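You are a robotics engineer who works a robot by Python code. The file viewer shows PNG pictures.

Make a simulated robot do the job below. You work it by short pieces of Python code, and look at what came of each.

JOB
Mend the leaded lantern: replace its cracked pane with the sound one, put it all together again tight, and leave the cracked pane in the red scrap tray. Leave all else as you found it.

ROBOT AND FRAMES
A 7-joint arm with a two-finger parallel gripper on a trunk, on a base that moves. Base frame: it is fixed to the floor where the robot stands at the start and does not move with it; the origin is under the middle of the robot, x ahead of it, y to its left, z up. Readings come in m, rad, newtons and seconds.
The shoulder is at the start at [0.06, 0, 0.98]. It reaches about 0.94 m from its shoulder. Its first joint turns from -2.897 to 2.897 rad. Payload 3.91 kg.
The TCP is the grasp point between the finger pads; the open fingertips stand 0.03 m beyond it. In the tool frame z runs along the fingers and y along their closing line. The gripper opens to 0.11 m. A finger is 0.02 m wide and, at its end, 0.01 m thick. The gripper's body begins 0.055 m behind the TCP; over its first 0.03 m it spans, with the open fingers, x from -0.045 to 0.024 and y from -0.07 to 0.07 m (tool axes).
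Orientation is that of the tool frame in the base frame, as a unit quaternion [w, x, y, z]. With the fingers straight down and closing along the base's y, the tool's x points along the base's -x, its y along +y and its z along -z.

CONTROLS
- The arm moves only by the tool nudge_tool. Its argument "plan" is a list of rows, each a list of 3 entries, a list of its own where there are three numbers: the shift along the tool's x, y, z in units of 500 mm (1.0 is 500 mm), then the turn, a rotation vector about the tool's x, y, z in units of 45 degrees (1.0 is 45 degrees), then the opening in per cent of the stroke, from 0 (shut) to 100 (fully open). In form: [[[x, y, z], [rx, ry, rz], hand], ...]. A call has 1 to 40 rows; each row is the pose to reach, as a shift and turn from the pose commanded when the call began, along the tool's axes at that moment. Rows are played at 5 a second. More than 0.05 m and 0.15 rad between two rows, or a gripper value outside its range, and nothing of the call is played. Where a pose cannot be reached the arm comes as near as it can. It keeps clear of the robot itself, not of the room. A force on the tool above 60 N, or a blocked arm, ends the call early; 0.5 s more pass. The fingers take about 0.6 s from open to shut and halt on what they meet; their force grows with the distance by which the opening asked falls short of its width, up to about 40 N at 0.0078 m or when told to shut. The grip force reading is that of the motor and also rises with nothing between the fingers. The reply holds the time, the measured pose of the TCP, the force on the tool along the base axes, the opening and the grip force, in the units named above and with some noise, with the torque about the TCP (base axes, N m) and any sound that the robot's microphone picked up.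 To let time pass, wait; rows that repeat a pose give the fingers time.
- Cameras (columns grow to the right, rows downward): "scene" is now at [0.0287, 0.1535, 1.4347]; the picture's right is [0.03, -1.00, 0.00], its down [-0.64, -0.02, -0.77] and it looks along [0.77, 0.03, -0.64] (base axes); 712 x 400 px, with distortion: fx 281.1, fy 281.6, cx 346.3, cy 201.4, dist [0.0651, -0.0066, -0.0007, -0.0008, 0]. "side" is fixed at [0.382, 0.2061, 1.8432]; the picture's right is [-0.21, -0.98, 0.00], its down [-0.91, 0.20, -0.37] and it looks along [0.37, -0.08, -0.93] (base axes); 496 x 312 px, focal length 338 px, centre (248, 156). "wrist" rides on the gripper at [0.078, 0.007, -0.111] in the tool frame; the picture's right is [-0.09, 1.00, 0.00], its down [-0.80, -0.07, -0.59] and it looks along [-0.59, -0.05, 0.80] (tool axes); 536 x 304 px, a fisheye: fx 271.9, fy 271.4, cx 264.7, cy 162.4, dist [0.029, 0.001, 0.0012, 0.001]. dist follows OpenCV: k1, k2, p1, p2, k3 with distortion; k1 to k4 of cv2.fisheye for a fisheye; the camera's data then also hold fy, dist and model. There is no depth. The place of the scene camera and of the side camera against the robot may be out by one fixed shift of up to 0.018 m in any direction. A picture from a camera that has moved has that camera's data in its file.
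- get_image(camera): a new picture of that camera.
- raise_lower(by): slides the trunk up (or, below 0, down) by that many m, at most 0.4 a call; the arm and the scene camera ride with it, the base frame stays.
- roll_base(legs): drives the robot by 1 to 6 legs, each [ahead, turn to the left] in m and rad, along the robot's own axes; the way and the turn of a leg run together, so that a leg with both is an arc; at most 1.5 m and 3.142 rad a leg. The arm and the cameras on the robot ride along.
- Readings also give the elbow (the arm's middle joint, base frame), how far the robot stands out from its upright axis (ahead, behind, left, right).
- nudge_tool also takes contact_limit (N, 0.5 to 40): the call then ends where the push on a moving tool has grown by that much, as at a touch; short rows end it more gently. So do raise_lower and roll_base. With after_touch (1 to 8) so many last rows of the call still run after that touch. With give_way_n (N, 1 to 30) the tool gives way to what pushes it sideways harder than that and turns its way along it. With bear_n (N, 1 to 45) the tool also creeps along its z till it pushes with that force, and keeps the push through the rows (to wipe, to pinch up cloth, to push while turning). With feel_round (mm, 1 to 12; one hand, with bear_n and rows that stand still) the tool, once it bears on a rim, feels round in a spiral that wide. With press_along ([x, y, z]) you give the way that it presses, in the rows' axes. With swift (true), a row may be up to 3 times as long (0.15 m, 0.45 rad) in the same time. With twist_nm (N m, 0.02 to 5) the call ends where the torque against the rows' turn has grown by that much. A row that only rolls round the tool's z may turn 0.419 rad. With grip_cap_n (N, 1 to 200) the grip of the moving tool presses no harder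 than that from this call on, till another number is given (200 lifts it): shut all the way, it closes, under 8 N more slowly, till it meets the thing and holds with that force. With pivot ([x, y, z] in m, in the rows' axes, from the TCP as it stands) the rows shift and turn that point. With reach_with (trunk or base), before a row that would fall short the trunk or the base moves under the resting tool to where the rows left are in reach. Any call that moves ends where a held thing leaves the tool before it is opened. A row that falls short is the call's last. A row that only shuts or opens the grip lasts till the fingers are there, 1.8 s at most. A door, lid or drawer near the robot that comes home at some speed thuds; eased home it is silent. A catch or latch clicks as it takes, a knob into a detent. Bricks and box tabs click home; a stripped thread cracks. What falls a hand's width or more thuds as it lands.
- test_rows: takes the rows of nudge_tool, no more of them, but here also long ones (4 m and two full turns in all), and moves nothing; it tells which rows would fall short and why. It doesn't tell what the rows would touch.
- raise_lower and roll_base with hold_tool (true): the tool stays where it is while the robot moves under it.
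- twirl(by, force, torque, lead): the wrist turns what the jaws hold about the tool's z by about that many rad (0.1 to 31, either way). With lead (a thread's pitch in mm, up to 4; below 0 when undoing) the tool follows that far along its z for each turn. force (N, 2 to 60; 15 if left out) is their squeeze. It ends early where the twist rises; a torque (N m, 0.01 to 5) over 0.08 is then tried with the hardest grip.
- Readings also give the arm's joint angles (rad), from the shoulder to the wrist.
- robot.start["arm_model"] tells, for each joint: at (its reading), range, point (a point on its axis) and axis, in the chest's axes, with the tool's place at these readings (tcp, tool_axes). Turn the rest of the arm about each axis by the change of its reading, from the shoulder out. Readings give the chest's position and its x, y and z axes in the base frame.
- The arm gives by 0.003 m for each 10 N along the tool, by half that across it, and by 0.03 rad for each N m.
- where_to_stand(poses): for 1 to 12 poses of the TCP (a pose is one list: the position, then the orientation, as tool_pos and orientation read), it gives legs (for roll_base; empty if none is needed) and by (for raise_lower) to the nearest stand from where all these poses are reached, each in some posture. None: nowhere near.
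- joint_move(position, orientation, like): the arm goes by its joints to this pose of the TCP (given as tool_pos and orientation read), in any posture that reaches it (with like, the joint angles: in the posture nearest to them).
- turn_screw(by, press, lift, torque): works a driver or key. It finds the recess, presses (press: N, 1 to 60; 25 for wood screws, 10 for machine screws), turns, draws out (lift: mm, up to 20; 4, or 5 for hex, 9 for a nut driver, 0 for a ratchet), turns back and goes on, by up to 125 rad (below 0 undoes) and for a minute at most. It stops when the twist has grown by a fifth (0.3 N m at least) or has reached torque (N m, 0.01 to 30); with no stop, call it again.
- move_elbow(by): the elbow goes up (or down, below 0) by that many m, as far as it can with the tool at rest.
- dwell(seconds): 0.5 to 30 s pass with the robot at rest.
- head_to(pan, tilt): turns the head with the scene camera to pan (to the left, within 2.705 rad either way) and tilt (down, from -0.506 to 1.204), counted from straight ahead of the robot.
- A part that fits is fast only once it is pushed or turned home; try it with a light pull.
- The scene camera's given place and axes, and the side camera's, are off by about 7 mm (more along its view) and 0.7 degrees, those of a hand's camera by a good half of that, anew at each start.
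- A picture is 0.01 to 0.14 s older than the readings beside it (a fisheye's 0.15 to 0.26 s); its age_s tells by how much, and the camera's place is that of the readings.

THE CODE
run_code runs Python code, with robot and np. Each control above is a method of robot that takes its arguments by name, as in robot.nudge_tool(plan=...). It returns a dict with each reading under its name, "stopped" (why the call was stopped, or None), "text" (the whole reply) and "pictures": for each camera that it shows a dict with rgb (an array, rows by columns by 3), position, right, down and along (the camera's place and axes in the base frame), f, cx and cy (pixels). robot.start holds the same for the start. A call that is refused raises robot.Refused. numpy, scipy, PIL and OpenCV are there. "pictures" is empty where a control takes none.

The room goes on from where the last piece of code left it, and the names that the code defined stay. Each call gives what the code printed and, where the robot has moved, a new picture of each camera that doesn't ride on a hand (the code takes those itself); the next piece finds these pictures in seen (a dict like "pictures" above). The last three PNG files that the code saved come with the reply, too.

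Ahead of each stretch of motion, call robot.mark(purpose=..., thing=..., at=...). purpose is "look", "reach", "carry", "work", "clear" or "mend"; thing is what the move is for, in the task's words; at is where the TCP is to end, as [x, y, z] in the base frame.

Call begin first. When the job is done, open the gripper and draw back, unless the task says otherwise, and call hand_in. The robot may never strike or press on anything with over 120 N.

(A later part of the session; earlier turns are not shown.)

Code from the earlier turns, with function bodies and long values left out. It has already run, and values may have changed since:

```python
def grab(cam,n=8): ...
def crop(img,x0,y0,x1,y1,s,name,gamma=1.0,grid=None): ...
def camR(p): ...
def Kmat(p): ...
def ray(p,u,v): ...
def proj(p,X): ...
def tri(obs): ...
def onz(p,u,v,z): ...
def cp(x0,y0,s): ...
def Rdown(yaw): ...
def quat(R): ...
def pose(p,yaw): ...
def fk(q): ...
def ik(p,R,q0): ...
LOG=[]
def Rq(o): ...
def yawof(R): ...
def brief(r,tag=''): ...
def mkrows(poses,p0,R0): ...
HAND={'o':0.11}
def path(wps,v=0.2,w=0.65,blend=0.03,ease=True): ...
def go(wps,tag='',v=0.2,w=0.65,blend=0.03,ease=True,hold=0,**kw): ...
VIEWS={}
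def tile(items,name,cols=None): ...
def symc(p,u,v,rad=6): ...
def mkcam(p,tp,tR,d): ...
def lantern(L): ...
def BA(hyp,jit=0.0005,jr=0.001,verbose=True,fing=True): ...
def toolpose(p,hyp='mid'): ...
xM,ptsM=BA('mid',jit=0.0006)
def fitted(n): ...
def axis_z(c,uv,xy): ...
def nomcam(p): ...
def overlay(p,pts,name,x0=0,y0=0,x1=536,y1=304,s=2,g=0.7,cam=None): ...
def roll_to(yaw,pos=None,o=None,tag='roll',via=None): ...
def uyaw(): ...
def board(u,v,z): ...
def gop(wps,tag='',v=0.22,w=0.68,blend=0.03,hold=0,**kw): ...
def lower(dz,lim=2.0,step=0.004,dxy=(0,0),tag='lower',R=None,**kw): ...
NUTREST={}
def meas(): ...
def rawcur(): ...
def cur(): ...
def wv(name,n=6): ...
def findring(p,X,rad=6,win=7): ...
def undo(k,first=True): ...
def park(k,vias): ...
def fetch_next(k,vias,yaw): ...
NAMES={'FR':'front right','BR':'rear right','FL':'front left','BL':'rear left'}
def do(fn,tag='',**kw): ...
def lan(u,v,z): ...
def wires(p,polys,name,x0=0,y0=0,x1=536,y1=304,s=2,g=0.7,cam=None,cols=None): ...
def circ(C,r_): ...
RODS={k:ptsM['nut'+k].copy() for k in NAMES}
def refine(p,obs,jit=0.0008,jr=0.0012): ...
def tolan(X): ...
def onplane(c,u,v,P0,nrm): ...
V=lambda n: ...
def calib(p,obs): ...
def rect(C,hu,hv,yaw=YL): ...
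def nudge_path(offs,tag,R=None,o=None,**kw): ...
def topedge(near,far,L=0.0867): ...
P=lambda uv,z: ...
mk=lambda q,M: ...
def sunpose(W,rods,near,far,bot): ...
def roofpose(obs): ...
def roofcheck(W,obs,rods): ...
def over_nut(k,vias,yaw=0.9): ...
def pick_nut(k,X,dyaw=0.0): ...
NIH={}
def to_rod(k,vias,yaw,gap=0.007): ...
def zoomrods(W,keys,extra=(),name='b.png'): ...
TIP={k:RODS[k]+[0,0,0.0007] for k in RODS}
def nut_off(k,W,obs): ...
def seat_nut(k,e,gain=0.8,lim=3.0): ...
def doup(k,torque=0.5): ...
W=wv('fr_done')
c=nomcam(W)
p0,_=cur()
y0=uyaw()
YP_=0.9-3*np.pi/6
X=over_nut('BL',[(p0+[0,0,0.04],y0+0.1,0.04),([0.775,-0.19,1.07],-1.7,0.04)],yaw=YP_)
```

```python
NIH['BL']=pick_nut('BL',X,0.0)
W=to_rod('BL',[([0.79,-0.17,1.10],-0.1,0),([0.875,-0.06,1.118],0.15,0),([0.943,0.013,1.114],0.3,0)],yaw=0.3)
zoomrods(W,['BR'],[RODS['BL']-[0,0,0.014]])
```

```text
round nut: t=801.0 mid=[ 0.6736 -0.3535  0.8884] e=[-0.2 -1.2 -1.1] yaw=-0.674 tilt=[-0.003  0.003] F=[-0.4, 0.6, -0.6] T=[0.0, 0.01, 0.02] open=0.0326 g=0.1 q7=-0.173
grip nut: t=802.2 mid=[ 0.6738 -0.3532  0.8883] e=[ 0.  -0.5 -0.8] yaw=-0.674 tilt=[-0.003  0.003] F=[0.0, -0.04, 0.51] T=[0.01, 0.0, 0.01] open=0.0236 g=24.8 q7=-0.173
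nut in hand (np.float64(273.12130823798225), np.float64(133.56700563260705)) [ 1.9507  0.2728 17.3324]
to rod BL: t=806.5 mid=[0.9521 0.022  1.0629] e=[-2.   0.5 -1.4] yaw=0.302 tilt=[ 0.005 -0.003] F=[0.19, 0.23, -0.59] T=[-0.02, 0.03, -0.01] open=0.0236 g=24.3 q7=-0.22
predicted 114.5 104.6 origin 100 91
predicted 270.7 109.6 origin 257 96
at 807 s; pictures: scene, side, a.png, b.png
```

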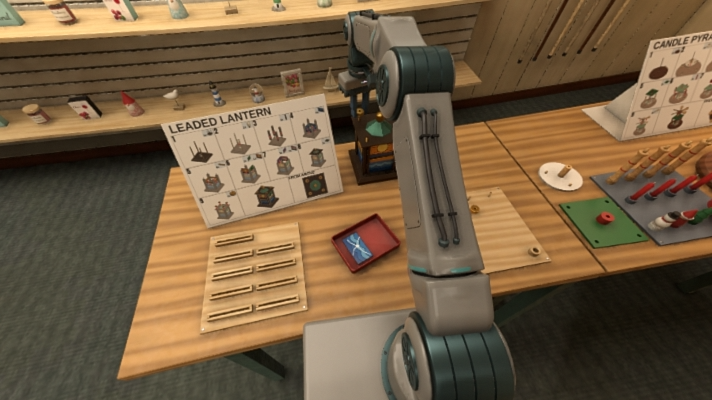

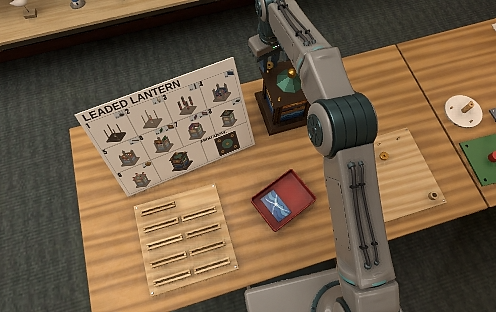

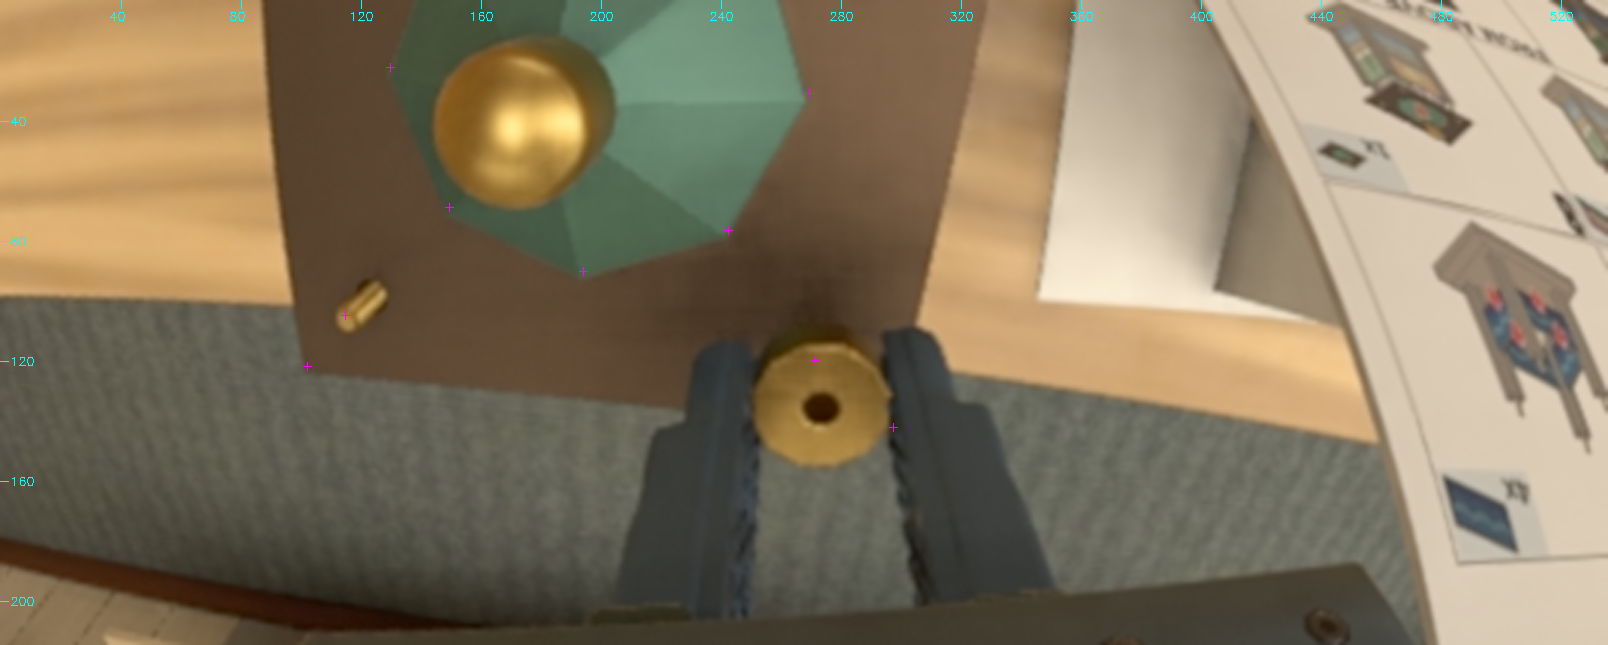

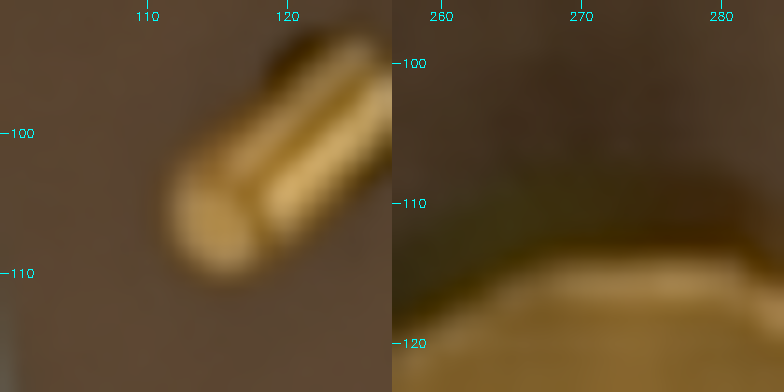

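```python
tile([(VIEWS[k]['f32'],220,95,330,175,7,0.7) for k in ['heldBL','rodBL']],'a.png')
tp,tR=toolpose(W); print(findring(W,tp+tR@NIH['BL'],win=5))
c=nomcam(W); it=[]
for k,Xp in (ptsM.items() if isinstance(ptsM,dict) else enumerate(ptsM)):
    u,v=proj(c,Xp)[0]
    if 14<u<520 and 14<v<200:
        x0=int(round(u))-10;y0=int(round(v))-10; print(k,np.round(Xp,4),round(u,1),round(v,1),x0,y0); it.append((W['f32'],x0,y0,x0+20,y0+20,16,0.6))
tile(it,'b.png',cols=4)
```

```text
((np.float64(273.45997860028444), np.float64(135.4071692818251)), array([0.9513, 0.0221, 1.0455]))
nutBR [ 0.9595 -0.078   1.026 ] 114.5 104.6 104 95
roofBR [ 0.9827 -0.098   1.0121] 101.7 121.6 92 112
nutBL [0.9522 0.0212 1.026 ] 271.0 119.6 261 110
roofBL [0.9722 0.0445 1.0121] 297.1 142.0 287 132
dB [ 0.9479 -0.029   1.0121] 193.9 89.8 184 80
dBL [ 0.9335 -0.0005  1.0121] 242.3 76.0 232 66
dL [0.9031 0.0096 1.0121] 269.3 30.7 259 21
dR [ 0.9093 -0.0737  1.0121] 129.6 21.9 120 12
dBR [ 0.9378 -0.0593  1.0121] 149.2 68.5 139 58
at 807 s; pictures: a.png, b.png
```

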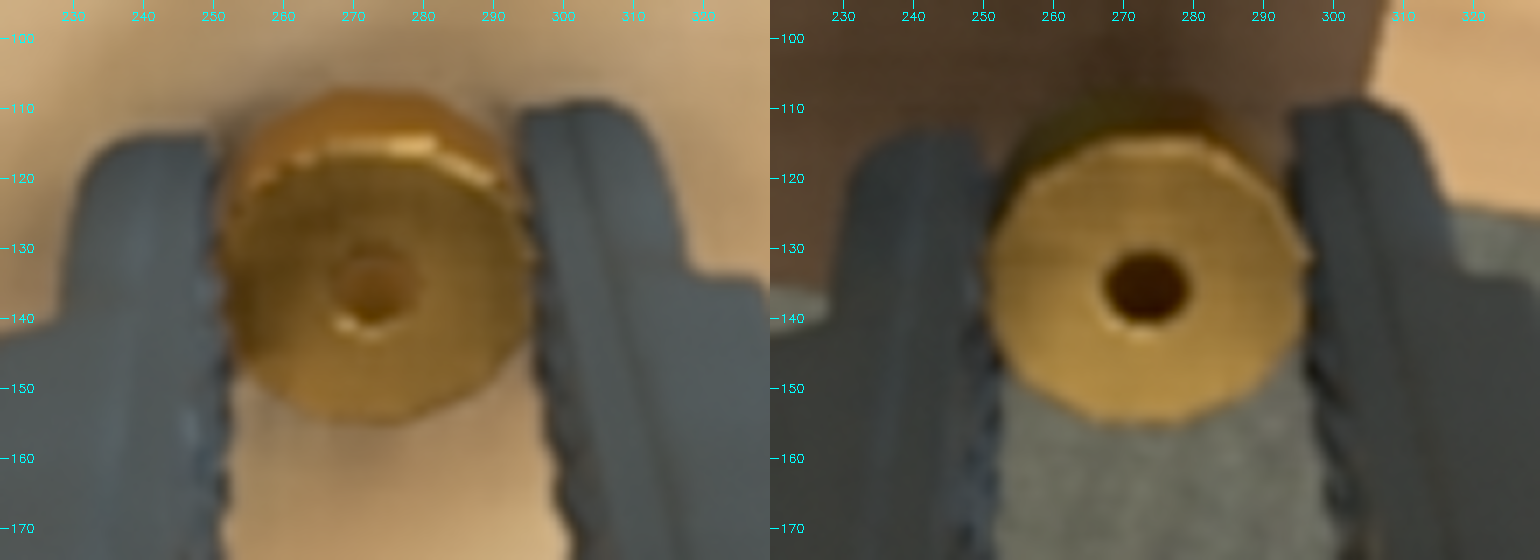

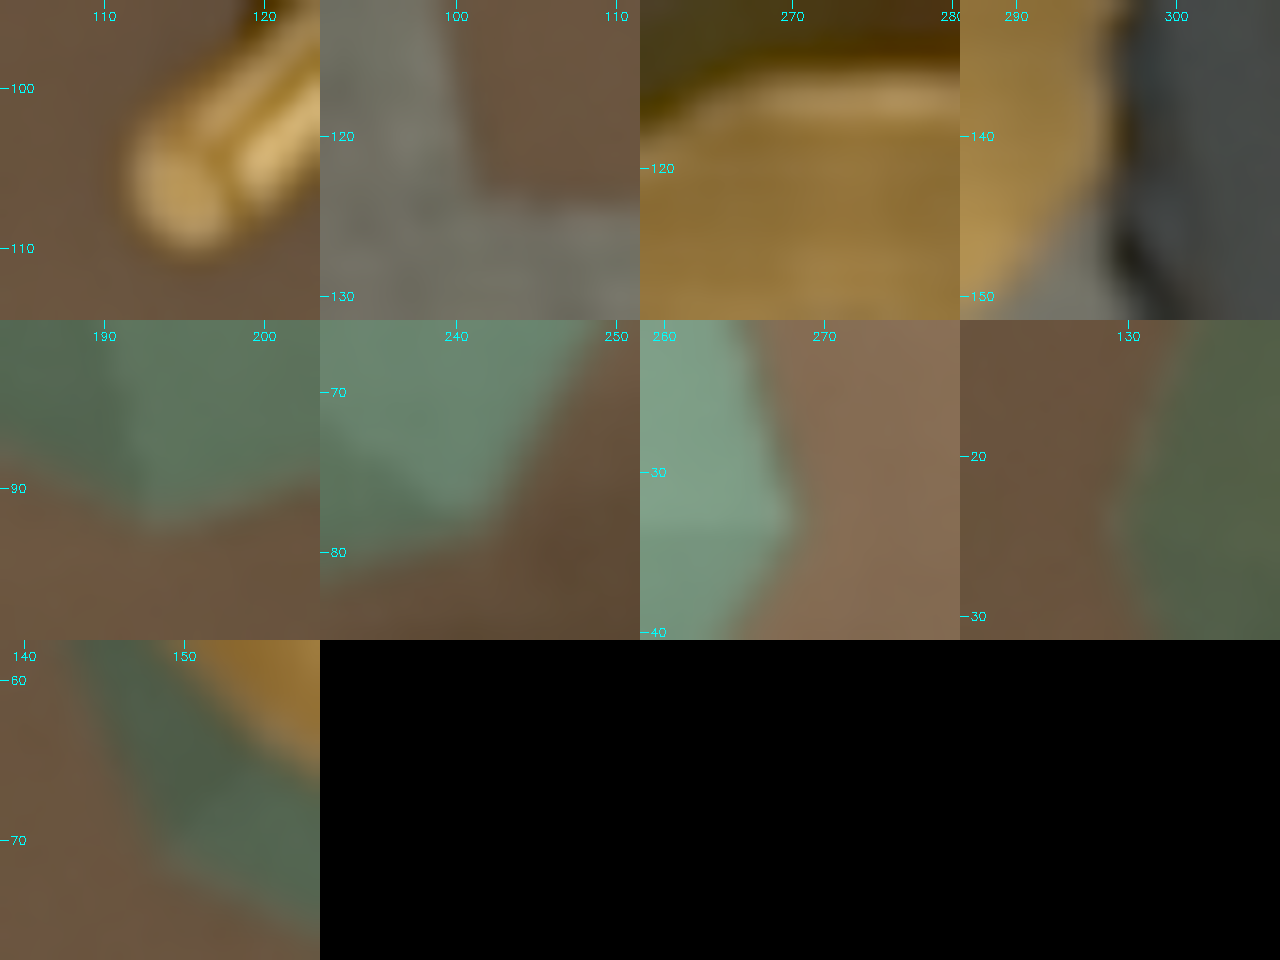

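```python
def nih_from(k,uv):
    Wh=VIEWS['held'+k]; tp,tR=toolpose(Wh); Xn=onz(nomcam(Wh),uv[0],uv[1],0.871); return tR.T@(Xn-tp)
NIH['BL']=nih_from('BL',(273.4,135.5)); print(NIH['BL']*1000)
roofobs=[(ptsM['roofBR'],(101.4,124.2)),(ptsM['dB'],(193.0,92.8)),(ptsM['dBL'],(241.8,79.0)),(ptsM['dL'],(268.5,33.6)),(ptsM['dR'],(128.7,24.2)),(ptsM['dBR'],(148.6,71.3))]
e1=nut_off('BL',W,[(TIP['BR'],(114.9,106.7))])
e2=nut_off('BL',W,roofobs)
e3=nut_off('BL',W,roofobs+[(TIP['BR'],(114.9,106.7))]*3)
print(TIP)
```

```text
[ 0.7473  0.3306 17.3274]
refine [-0.88 -0.63 -0.15 -0.02  0.07 -0.21] res [-0.07 -0.11]
nut bottom - rod tip [-1.5864  0.1343  4.7118] tilt [ 0.0053 -0.0035] true-cmd [-2.1835 -0.3288 -1.0842]
refine [-1.54  0.05 -0.97  0.04  0.19 -0.04] res [-0.17 -0.17  0.28 -0.23 -0.17 -0.11  0.14 -0.11  0.05  0.43 -0.1  -0.03]
nut bottom - rod tip [-2.2469  0.8126  3.8872] tilt [ 0.0051 -0.0034] true-cmd [-2.8404  0.3478 -1.9089]
refine [-1.76  0.13  0.27 -0.12  0.24  0.23] res [ 0.56 -0.79  0.59 -0.68 -0.19 -0.46 -0.08 -0.12  0.85  0.4   0.52 -0.37 -0.72  0.62 -0.72  0.62 -0.72  0.62]
nut bottom - rod tip [-2.4676  0.8928  5.1292] tilt [ 0.0051 -0.0036] true-cmd [-3.0594  0.4333 -0.667 ]
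{'FR': array([ 0.8603, -0.0854,  1.0267]), 'BR': array([ 0.9595, -0.078 ,  1.0267]), 'FL': array([0.8529, 0.0139, 1.0267]), 'BL': array([0.9522, 0.0212, 1.0267])}
at 807 s; pictures: none, as the robot has not moved
```

```python
e=np.array([-0.0019,0.0004,0.0046])
r=seat_nut('BL',e,gain=0.9,lim=7)
W=wv('onBL'); overlay(W,ptsM,'a.png',80,0,400,200,4)
```

```text
nut on BL: t=808.7 mid=[0.9533 0.0221 1.0467] e=[-1.8  0.7  1. ] yaw=0.301 tilt=[ 0.002 -0.002] F=[-0.3, 0.0, -1.1] T=[0.09, 0.16, -0.02] open=0.0236 g=24.1 q7=-0.22
nut bottom over roof 3.381290468014164
at 809 s; pictures: scene, side, a.png
```

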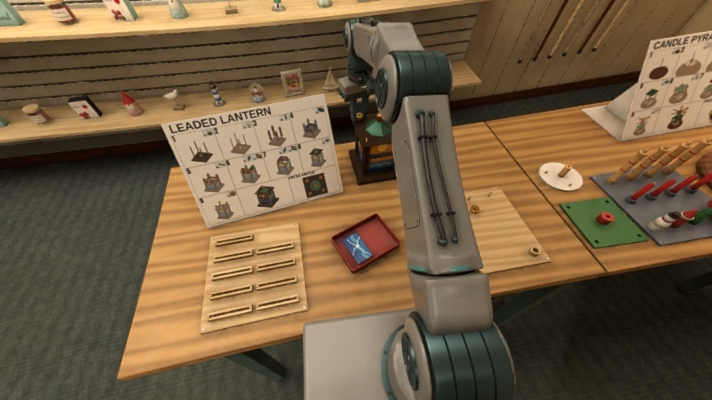

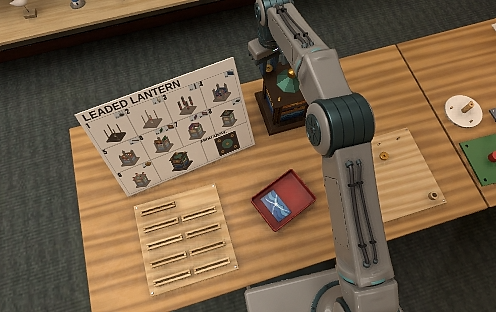

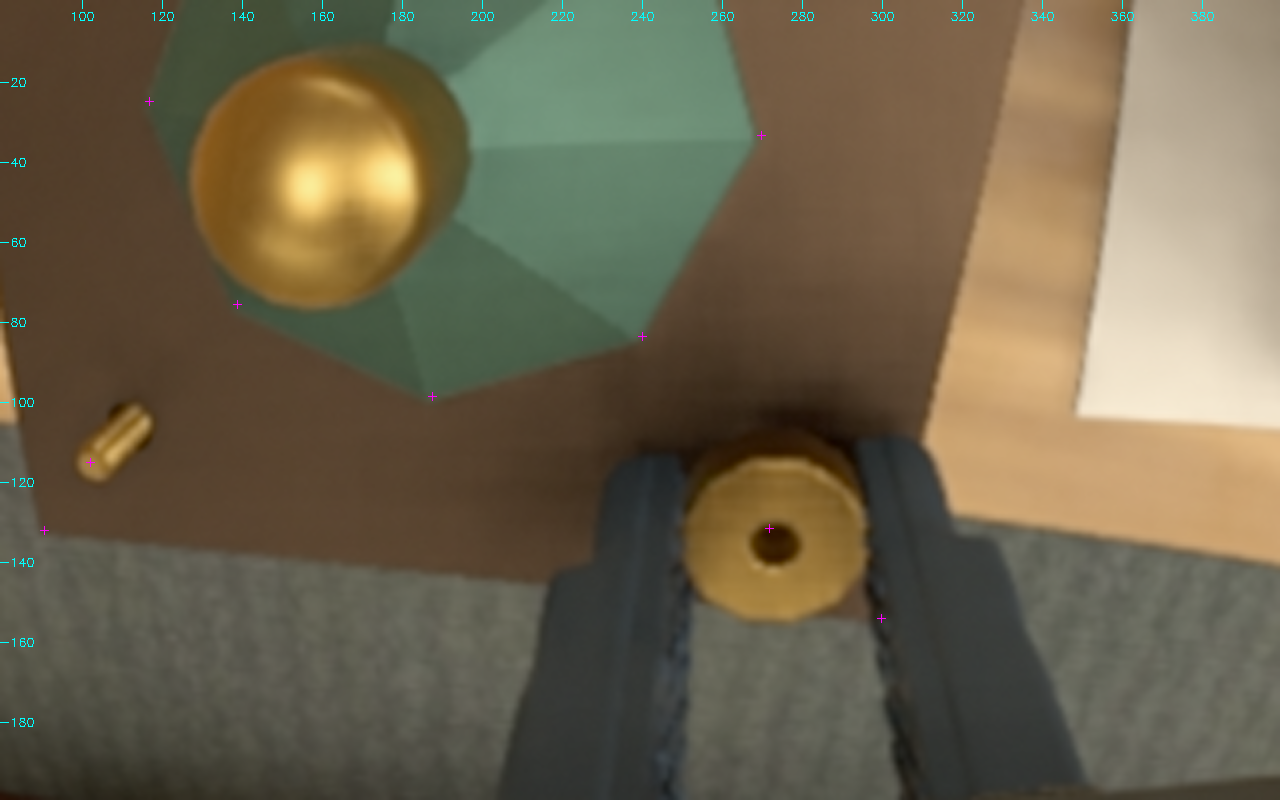

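```python
def doup(k,torque=0.3,lead=0.5):
    robot.mark(purpose='work',thing=NAMES[k]+' thumb nut: screw tight',at=[float(RODS[k][0]),float(RODS[k][1]),1.045])
    r=do(robot.twirl,'twirl on '+k,by=31,force=15,lead=lead,torque=torque); HAND['o']=r['opening']
    return r
r=doup('BL')
W=wv('BL_mid'); overlay(W,ptsM,'a.png',0,0,536,215,3); print(uyaw())
```

```text
twirl on BL: t=869.4 mid=[0.9523 0.0218 1.0444] e=[-2.2  0.2  0. ] yaw=-2.851 tilt=[-0.016  0.001] F=[-0.31, 0.11, -0.48] T=[-0.01, -0.01, 0.01] open=0.0364 g=0.1 q7=2.686
    extra {'fingers rolled': 18.85, 'strokes': 7}
-2.8507036171540245
at 869 s; pictures: scene, side, a.png
```

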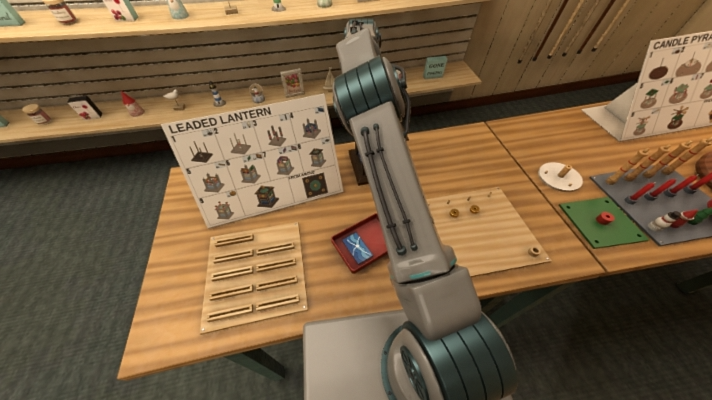

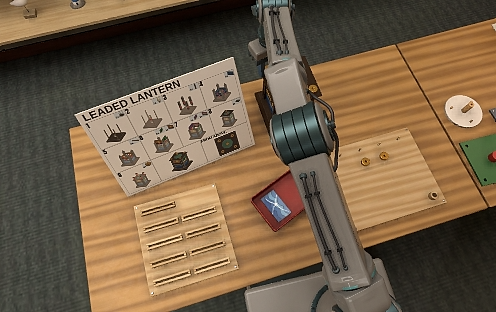

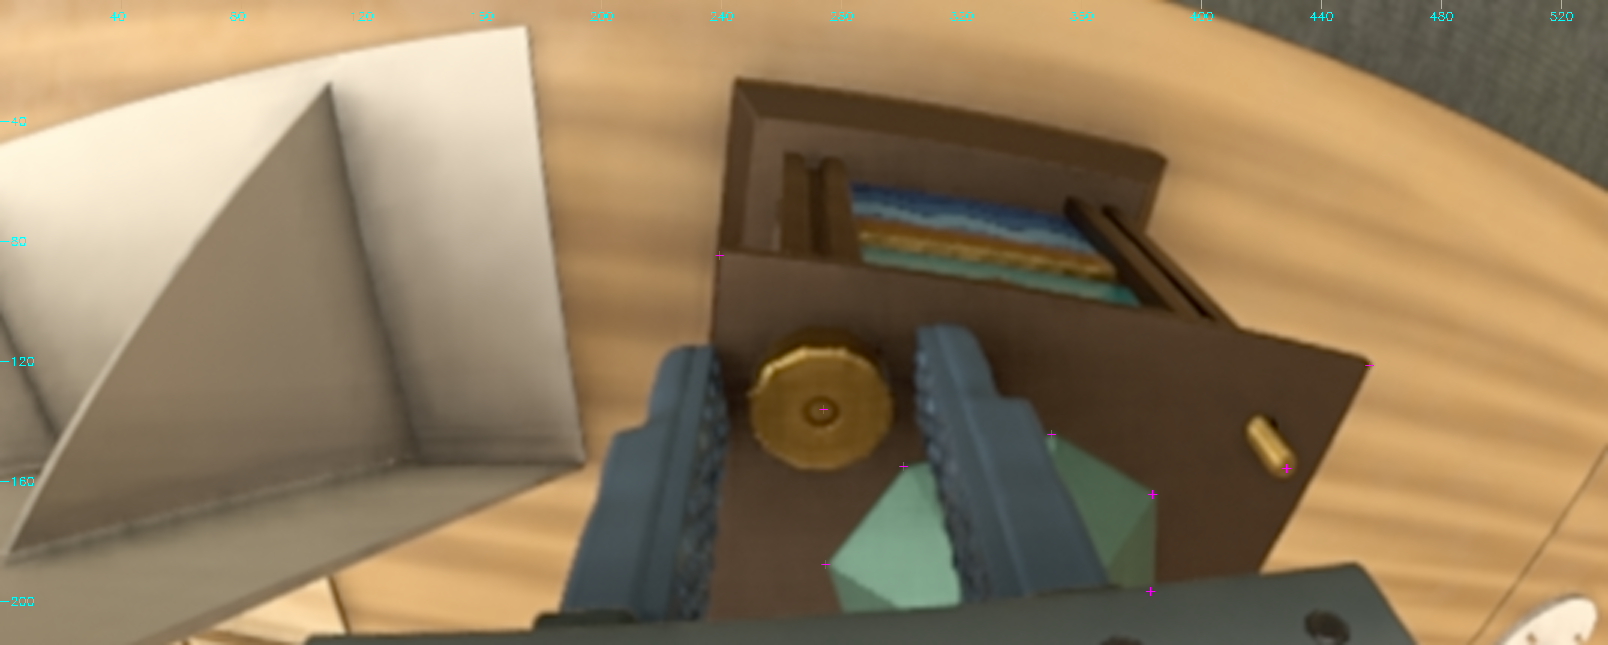

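```python
r=doup('BL',lead=0.4)
W=wv('BL_done'); overlay(W,ptsM,'a.png',0,0,536,215,3); print(uyaw()); print(r['text'][-300:])
```

```text
twirl on BL: t=927.0 mid=[0.9541 0.0264 1.0473] e=[1.4 4.6 0. ] yaw=-1.030 tilt=[-0.     0.015] F=[3.43, 2.09, 2.0] T=[0.06, -0.09, 0.03] open=0.0561 g=0.2 q7=0.998
    STOP: the twist at the wrist rose to the torque asked for
    extra {'fingers rolled': 6.353, 'strokes': 6}
-1.0302660349766604
, 0.001]
stands out: [0.798, 0.25, 0.258, 0.258]
chest position: [0.2166, 0.0016, 1.1364]
chest axes: [[1.0, 0.0015, -0.0004], [-0.0015, 1.0, -0.0004], [0.0004, 0.0004, 1.0]]
head pan, tilt: [-0.122, 0.918]
fingers rolled: 6.353
strokes: 6
stopped: the twist at the wrist rose to the torque asked for
at 927 s; pictures: scene, side, a.png
```

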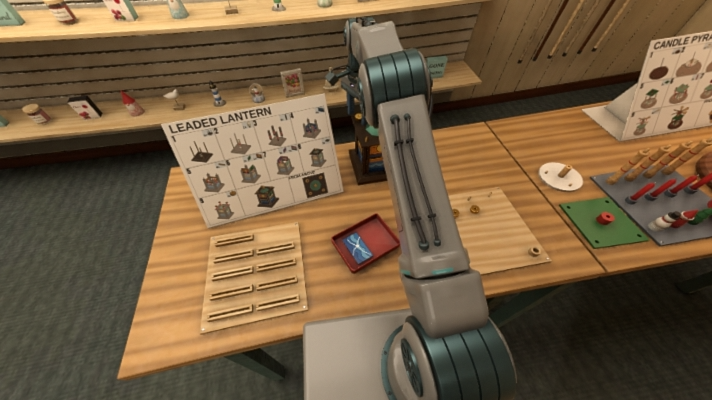

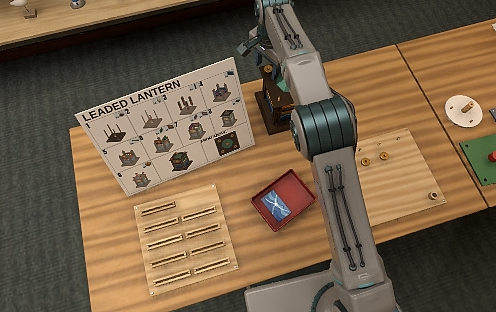

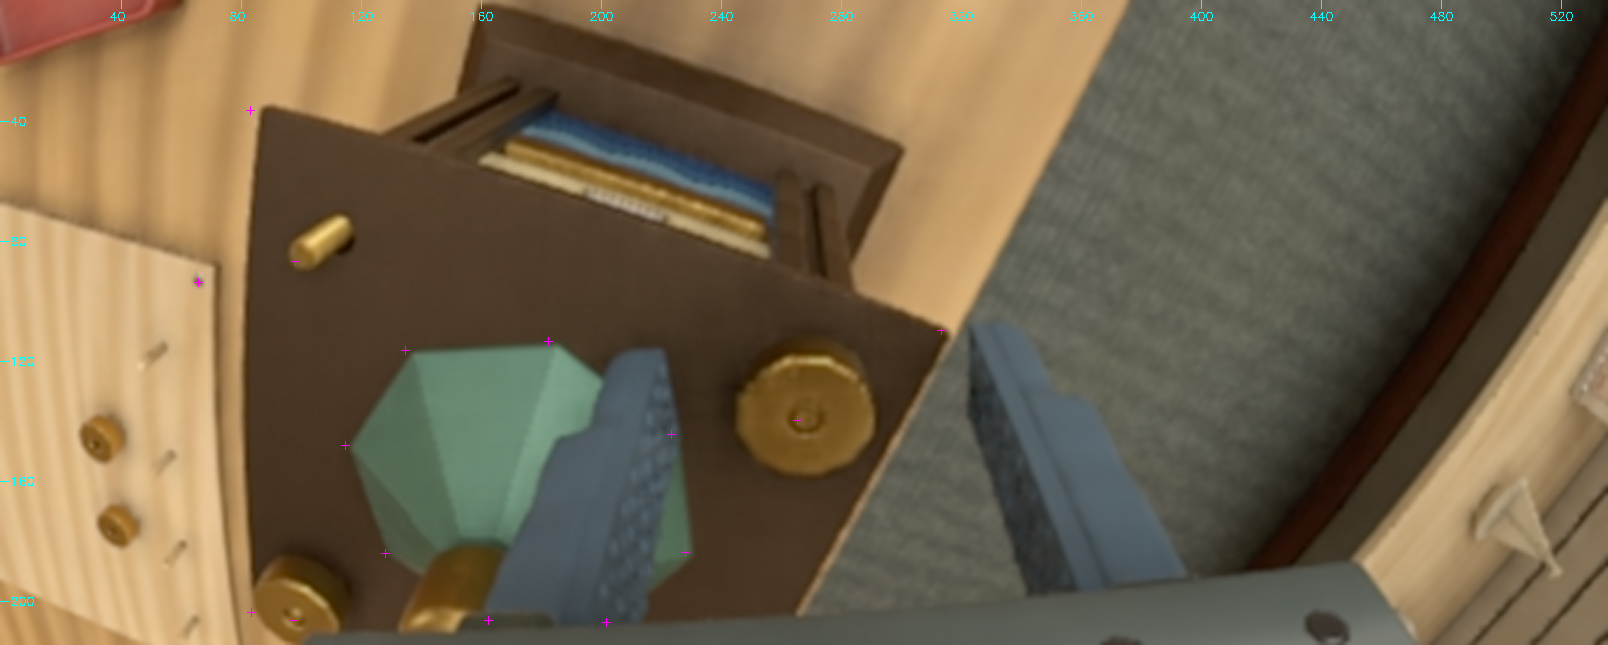

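```python
robot.mark(purpose='mend',thing='back left thumb nut: free the finger from the roof and check that the nut is tight',at=[0.953,0.022,1.046])
r=do(robot.nudge_tool,'narrow',plan=[[[0,0,0],[0,0,0],31]]*2); HAND['o']=0.034
W=wv('BL_chk'); overlay(W,ptsM,'a.png',0,0,536,215,3)
tp,tR=toolpose(W); uv,Xn=findring(W,np.array([0.9535,0.022,1.026]),win=8); print(uv,Xn,tp,(tR.T@(Xn-tp))*1000)
crop(W['f32'],235,95,315,175,8,'b.png',0.7,10)
```

```text
narrow: t=928.2 mid=[0.9514 0.0236 1.046 ] e=[-2.4 -1.7 -1.4] yaw=-1.035 tilt=[-0.005  0.015] F=[1.22, 0.93, 0.7] T=[0.0, 0.0, 0.03] open=0.034 g=0.1 q7=0.998
(np.float64(274.37602471097193), np.float64(138.28501690603358)) [0.9532 0.022  1.026 ] [0.9514 0.0236 1.046 ] [-2.6039  0.687  19.9195]
at 928 s; pictures: scene, side, a.png, b.png
```

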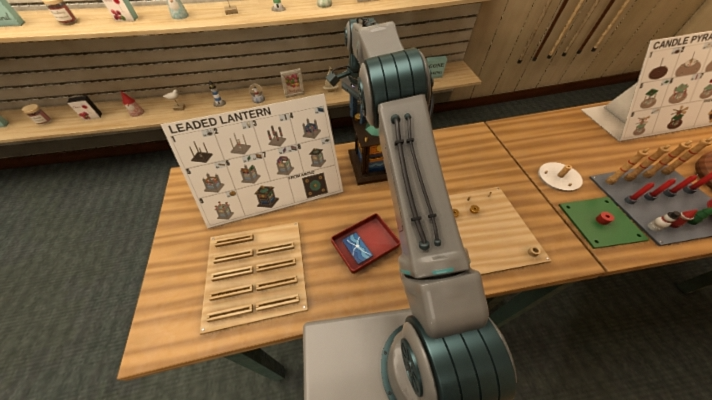

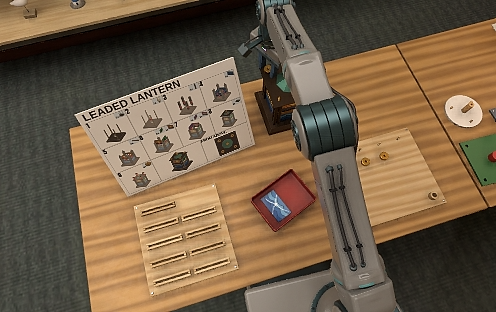

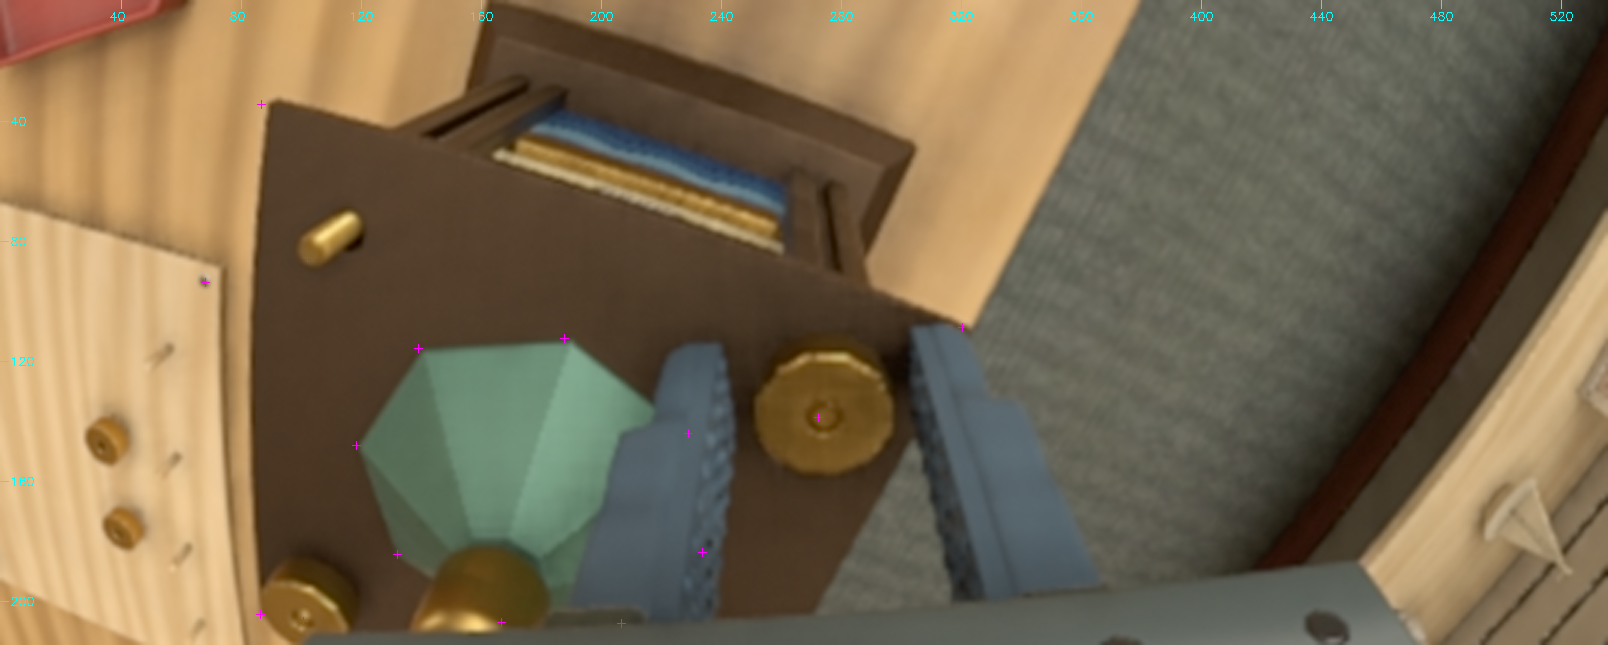

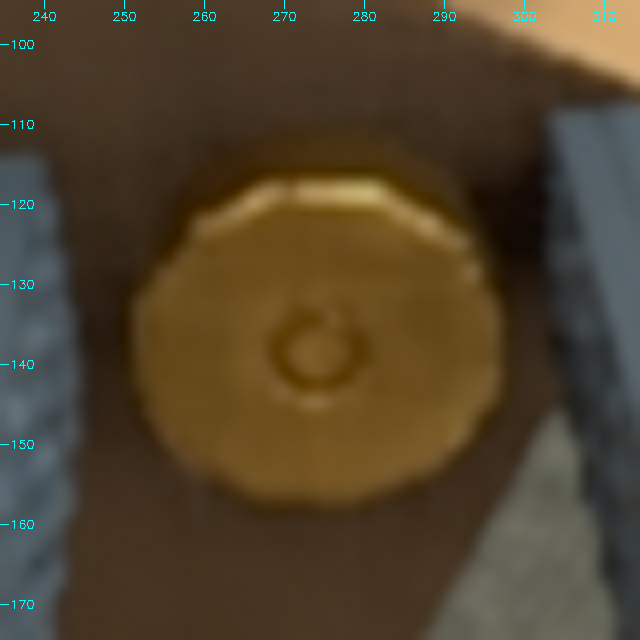

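```python
s=[-0.0018/0.5,0.0004/0.5,0.0005/0.5]
r=do(robot.nudge_tool,'grip BL',plan=[[s,[0,0,0],27],[s,[0,0,0],0],[s,[0,0,0],0],[s,[0,0,0],0]],grip_cap_n=200); HAND['o']=0
W1=wv('BL_t0'); y_a=uyaw()
r=do(robot.nudge_tool,'try BL',plan=[[[0,0,0],[0,0,0.04*i/(np.pi/4)],0] for i in range(1,16)],twist_nm=0.25)
W=wv('BL_t1'); print('turned',y_a-uyaw(), r['ft_torque'])
tile([(p['f32'],235,95,315,175,8,0.7) for p in [W1,W]],'b.png'); overlay(W,ptsM,'a.png',0,0,536,215,3)
```

```text
grip BL: t=929.3 mid=[0.9528 0.0225 1.0461] e=[-1.3 -0.8 -0.2] yaw=-1.036 tilt=[-0.007  0.015] F=[-1.16, 0.16, 0.88] T=[0.01, 0.05, 0.02] open=0.0233 g=40.0 q7=0.998
try BL: t=930.2 mid=[0.9524 0.0227 1.0458] e=[-1.3 -0.3  0. ] yaw=-1.053 tilt=[-0.007  0.013] F=[0.3, -0.2, 0.2] T=[0.0, 0.06, -0.15] open=0.0233 g=40.1 q7=1.014
    STOP: stopped in row 2: the torque grew by the amount asked; the commanded pose is now the measured one
turned 0.01940165295655194 [0.0, 0.06, -0.15]
at 930 s; pictures: scene, side, b.png, a.png
```

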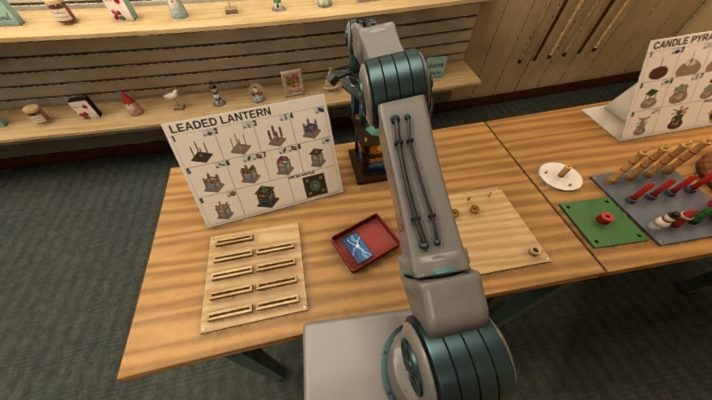

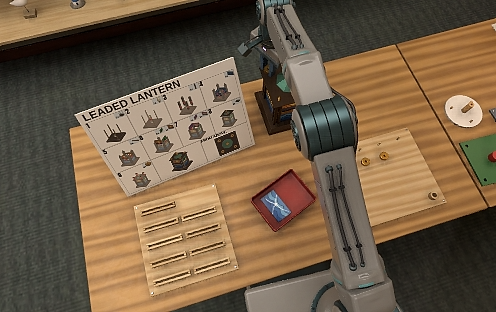

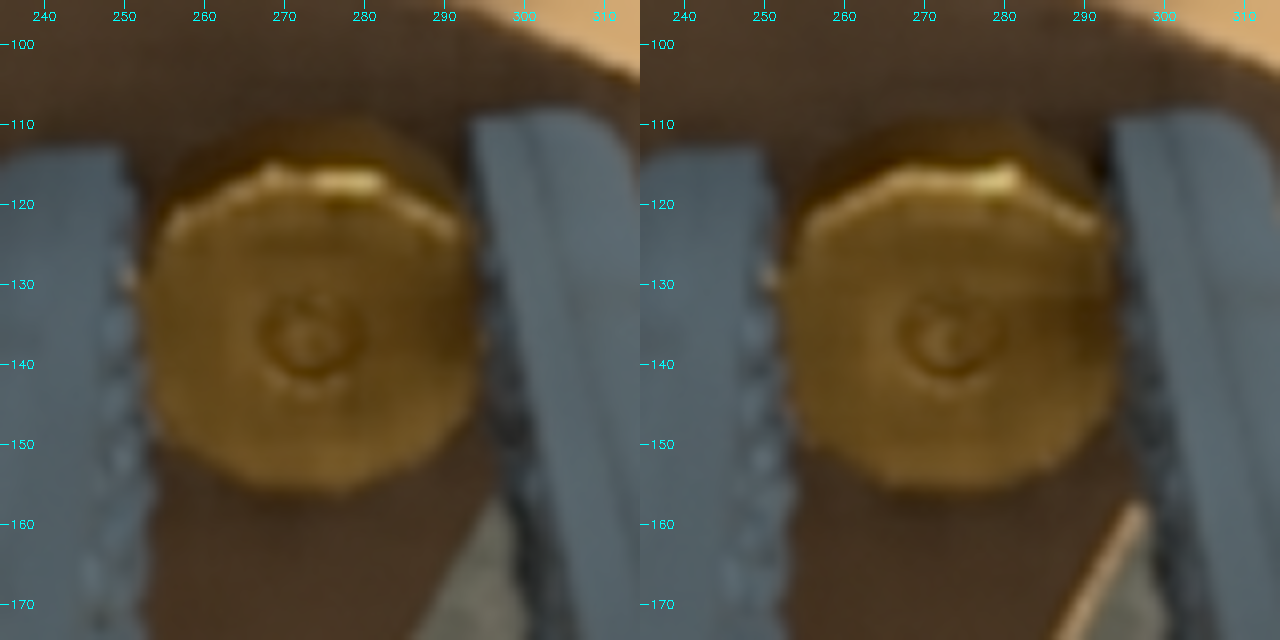

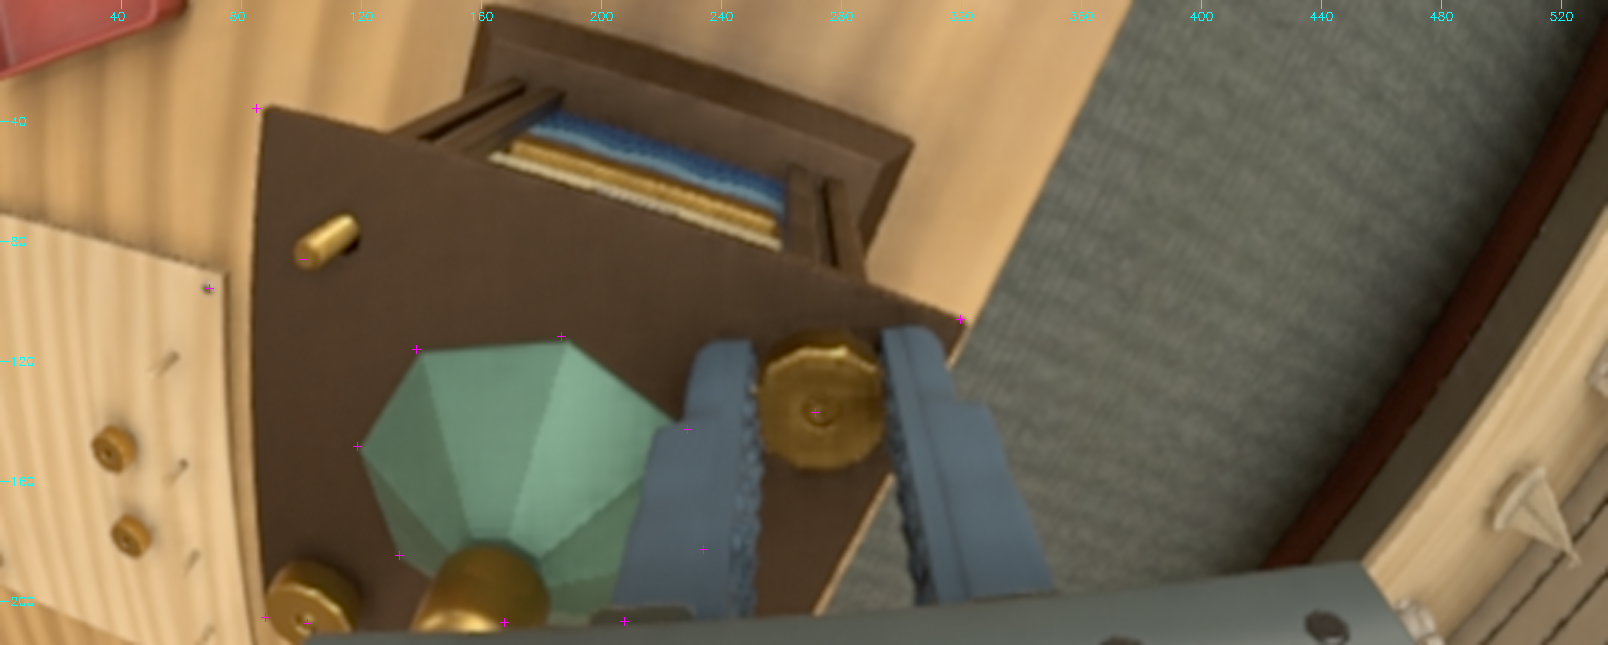

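```python
DSH=np.array([0.0010,0.0005,0])
ptsM0={k:np.array(v).copy() for k,v in ptsM.items()}
for k in RODS: RODS[k]=RODS[k]+DSH; TIP[k]=TIP[k]+DSH
for k in ptsM:
    if ptsM[k][2]>1.0: ptsM[k]=np.array(ptsM[k])+DSH
p0,_=cur(); y0=uyaw()
robot.mark(purpose='clear',thing='back left thumb nut',at=[float(p0[0]),float(p0[1]),1.11])
r=do(robot.nudge_tool,'let go',plan=[[[0,0,0],[0,0,0],31]]*2); HAND['o']=0.034
p0,_=cur()
X=over_nut('BR',[(p0+[0,0,0.025],y0,0.036),(p0+[-0.004,-0.004,0.068],y0+0.03,0.04),([0.87,-0.06,1.118],-0.95,0.04),([0.76,-0.15,1.08],-0.8,0.04)],yaw=YP_)
```

```text
let go: t=930.9 mid=[0.9525 0.0229 1.0456] e=[-0.8  0.  -0.2] yaw=-1.051 tilt=[-0.007  0.013] F=[-0.05, -0.02, -0.16] T=[-0.02, -0.01, -0.02] open=0.0341 g=0.0 q7=1.012
to nut BR: t=934.9 mid=[ 0.6628 -0.2247  0.9065] e=[ 0.5 -0.8  0. ] yaw=-0.667 tilt=[-0.002 -0.   ] F=[-0.01, -0.04, -0.03] T=[0.0, 0.03, -0.01] open=0.0402 g=0.1 q7=0.016
(np.float64(273.7252802350364), np.float64(121.81213751917416)) [ 0.6638 -0.2244  0.871 ] [ 1.4898 -0.4221]
at 935 s; pictures: scene, side, a.png
```

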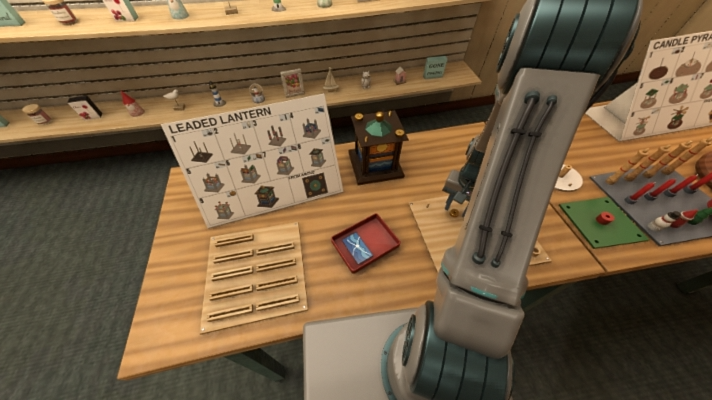

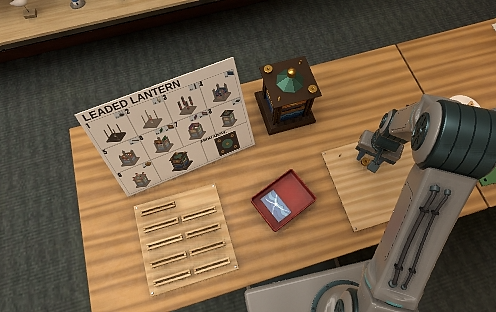

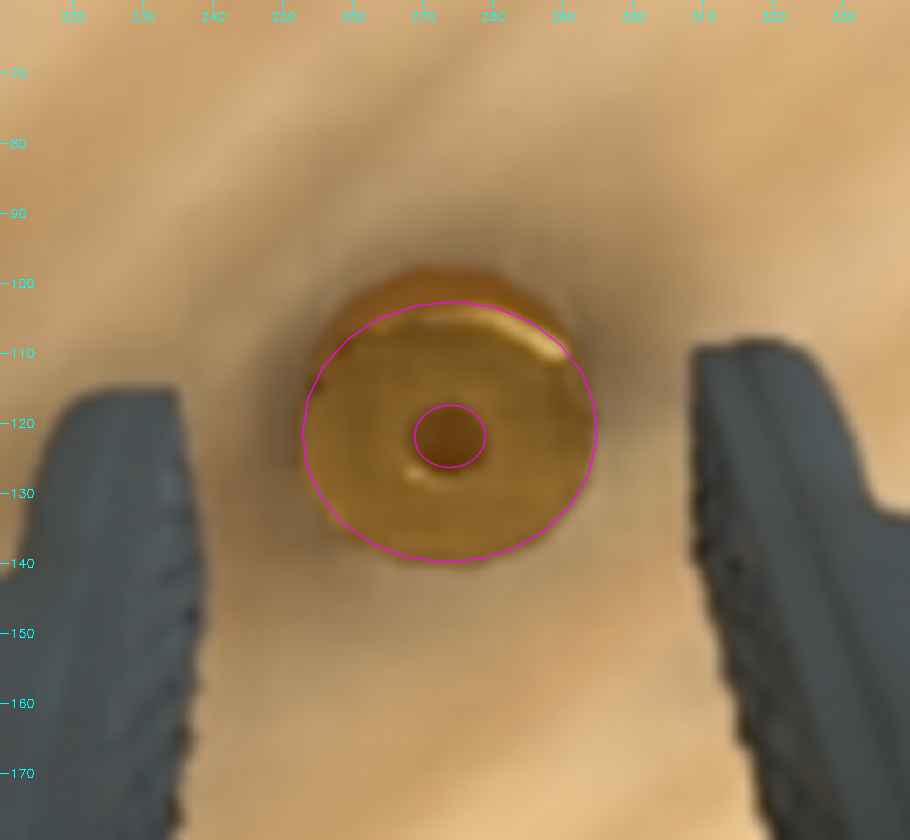

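```python
NIH['BR']=pick_nut('BR',X,0.0)
W=to_rod('BR',[([0.79,-0.19,1.07],-0.25,0),([0.915,-0.115,1.098],0.1,0)],yaw=0.15)
def marks(W,k,name='b.png'):
    c=nomcam(W); it=[]
    P_=dict(ptsM); P_.update({'tip'+j:TIP[j] for j in TIP})
    for j,Xp in P_.items():
        if j.startswith('nut') or j=='tip'+k or Xp[2]<1: continue
        u,v=proj(c,Xp)[0]
        if 12<u<522 and 12<v<195 and not (228<u<320 and v>108):
            x0=int(round(u))-10;y0=int(round(v))-10; print(j,np.round(Xp,4),round(u,1),round(v,1),'origin',x0,y0); it.append((W['f32'],x0,y0,x0+20,y0+20,16,0.6))
    it.append((W['f32'],263,125,283,145,16,0.7)); tile(it,name,cols=4)
    tp,tR=toolpose(W); print('nut ring',findring(W,tp+tR@NIH[k],win=5)[0])
marks(W,'BR')
```

```text
round nut: t=936.5 mid=[ 0.6631 -0.224   0.8885] e=[-0.2 -0.  -2. ] yaw=-0.667 tilt=[ 0.    -0.001] F=[-0.2, 0.1, 0.6] T=[0.04, 0.0, -0.02] open=0.0317 g=0.0 q7=0.012
grip nut: t=937.7 mid=[ 0.663  -0.224   0.8883] e=[-0.1 -0.  -1.5] yaw=-0.667 tilt=[-0.001  0.001] F=[0.19, -0.05, -0.31] T=[-0.03, 0.0, -0.01] open=0.0233 g=23.7 q7=0.012
nut in hand (np.float64(273.39273946196454), np.float64(137.3040544759295)) [-0.3535  0.2429 17.2918]
to rod BR: t=941.2 mid=[ 0.9587 -0.0797  1.0653] e=[-1.5 -1.9  1. ] yaw=0.151 tilt=[0.002 0.002] F=[-0.03, -0.48, -0.56] T=[0.01, 0.01, 0.01] open=0.0233 g=23.7 q7=-0.243
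roofBL [0.9732 0.045  1.0121] 429.1 139.8 origin 419 130
dB [ 0.9489 -0.0285  1.0121] 350.1 100.7 origin 340 91
dBL [0.9345 0.     1.0121] 393.9 85.6 origin 384 76
dL [0.9041 0.0101 1.0121] 418.1 44.5 origin 408 35
dR [ 0.9103 -0.0732  1.0121] 288.3 34.8 origin 278 25
dBR [ 0.9388 -0.0588  1.0121] 307.0 82.0 origin 297 72
tipBL [0.9532 0.0217 1.0267] 422.2 123.5 origin 412 114
nut ring (np.float64(273.5227142541328), np.float64(136.9686881344291))
at 941 s; pictures: scene, side, a.png, b.png
```

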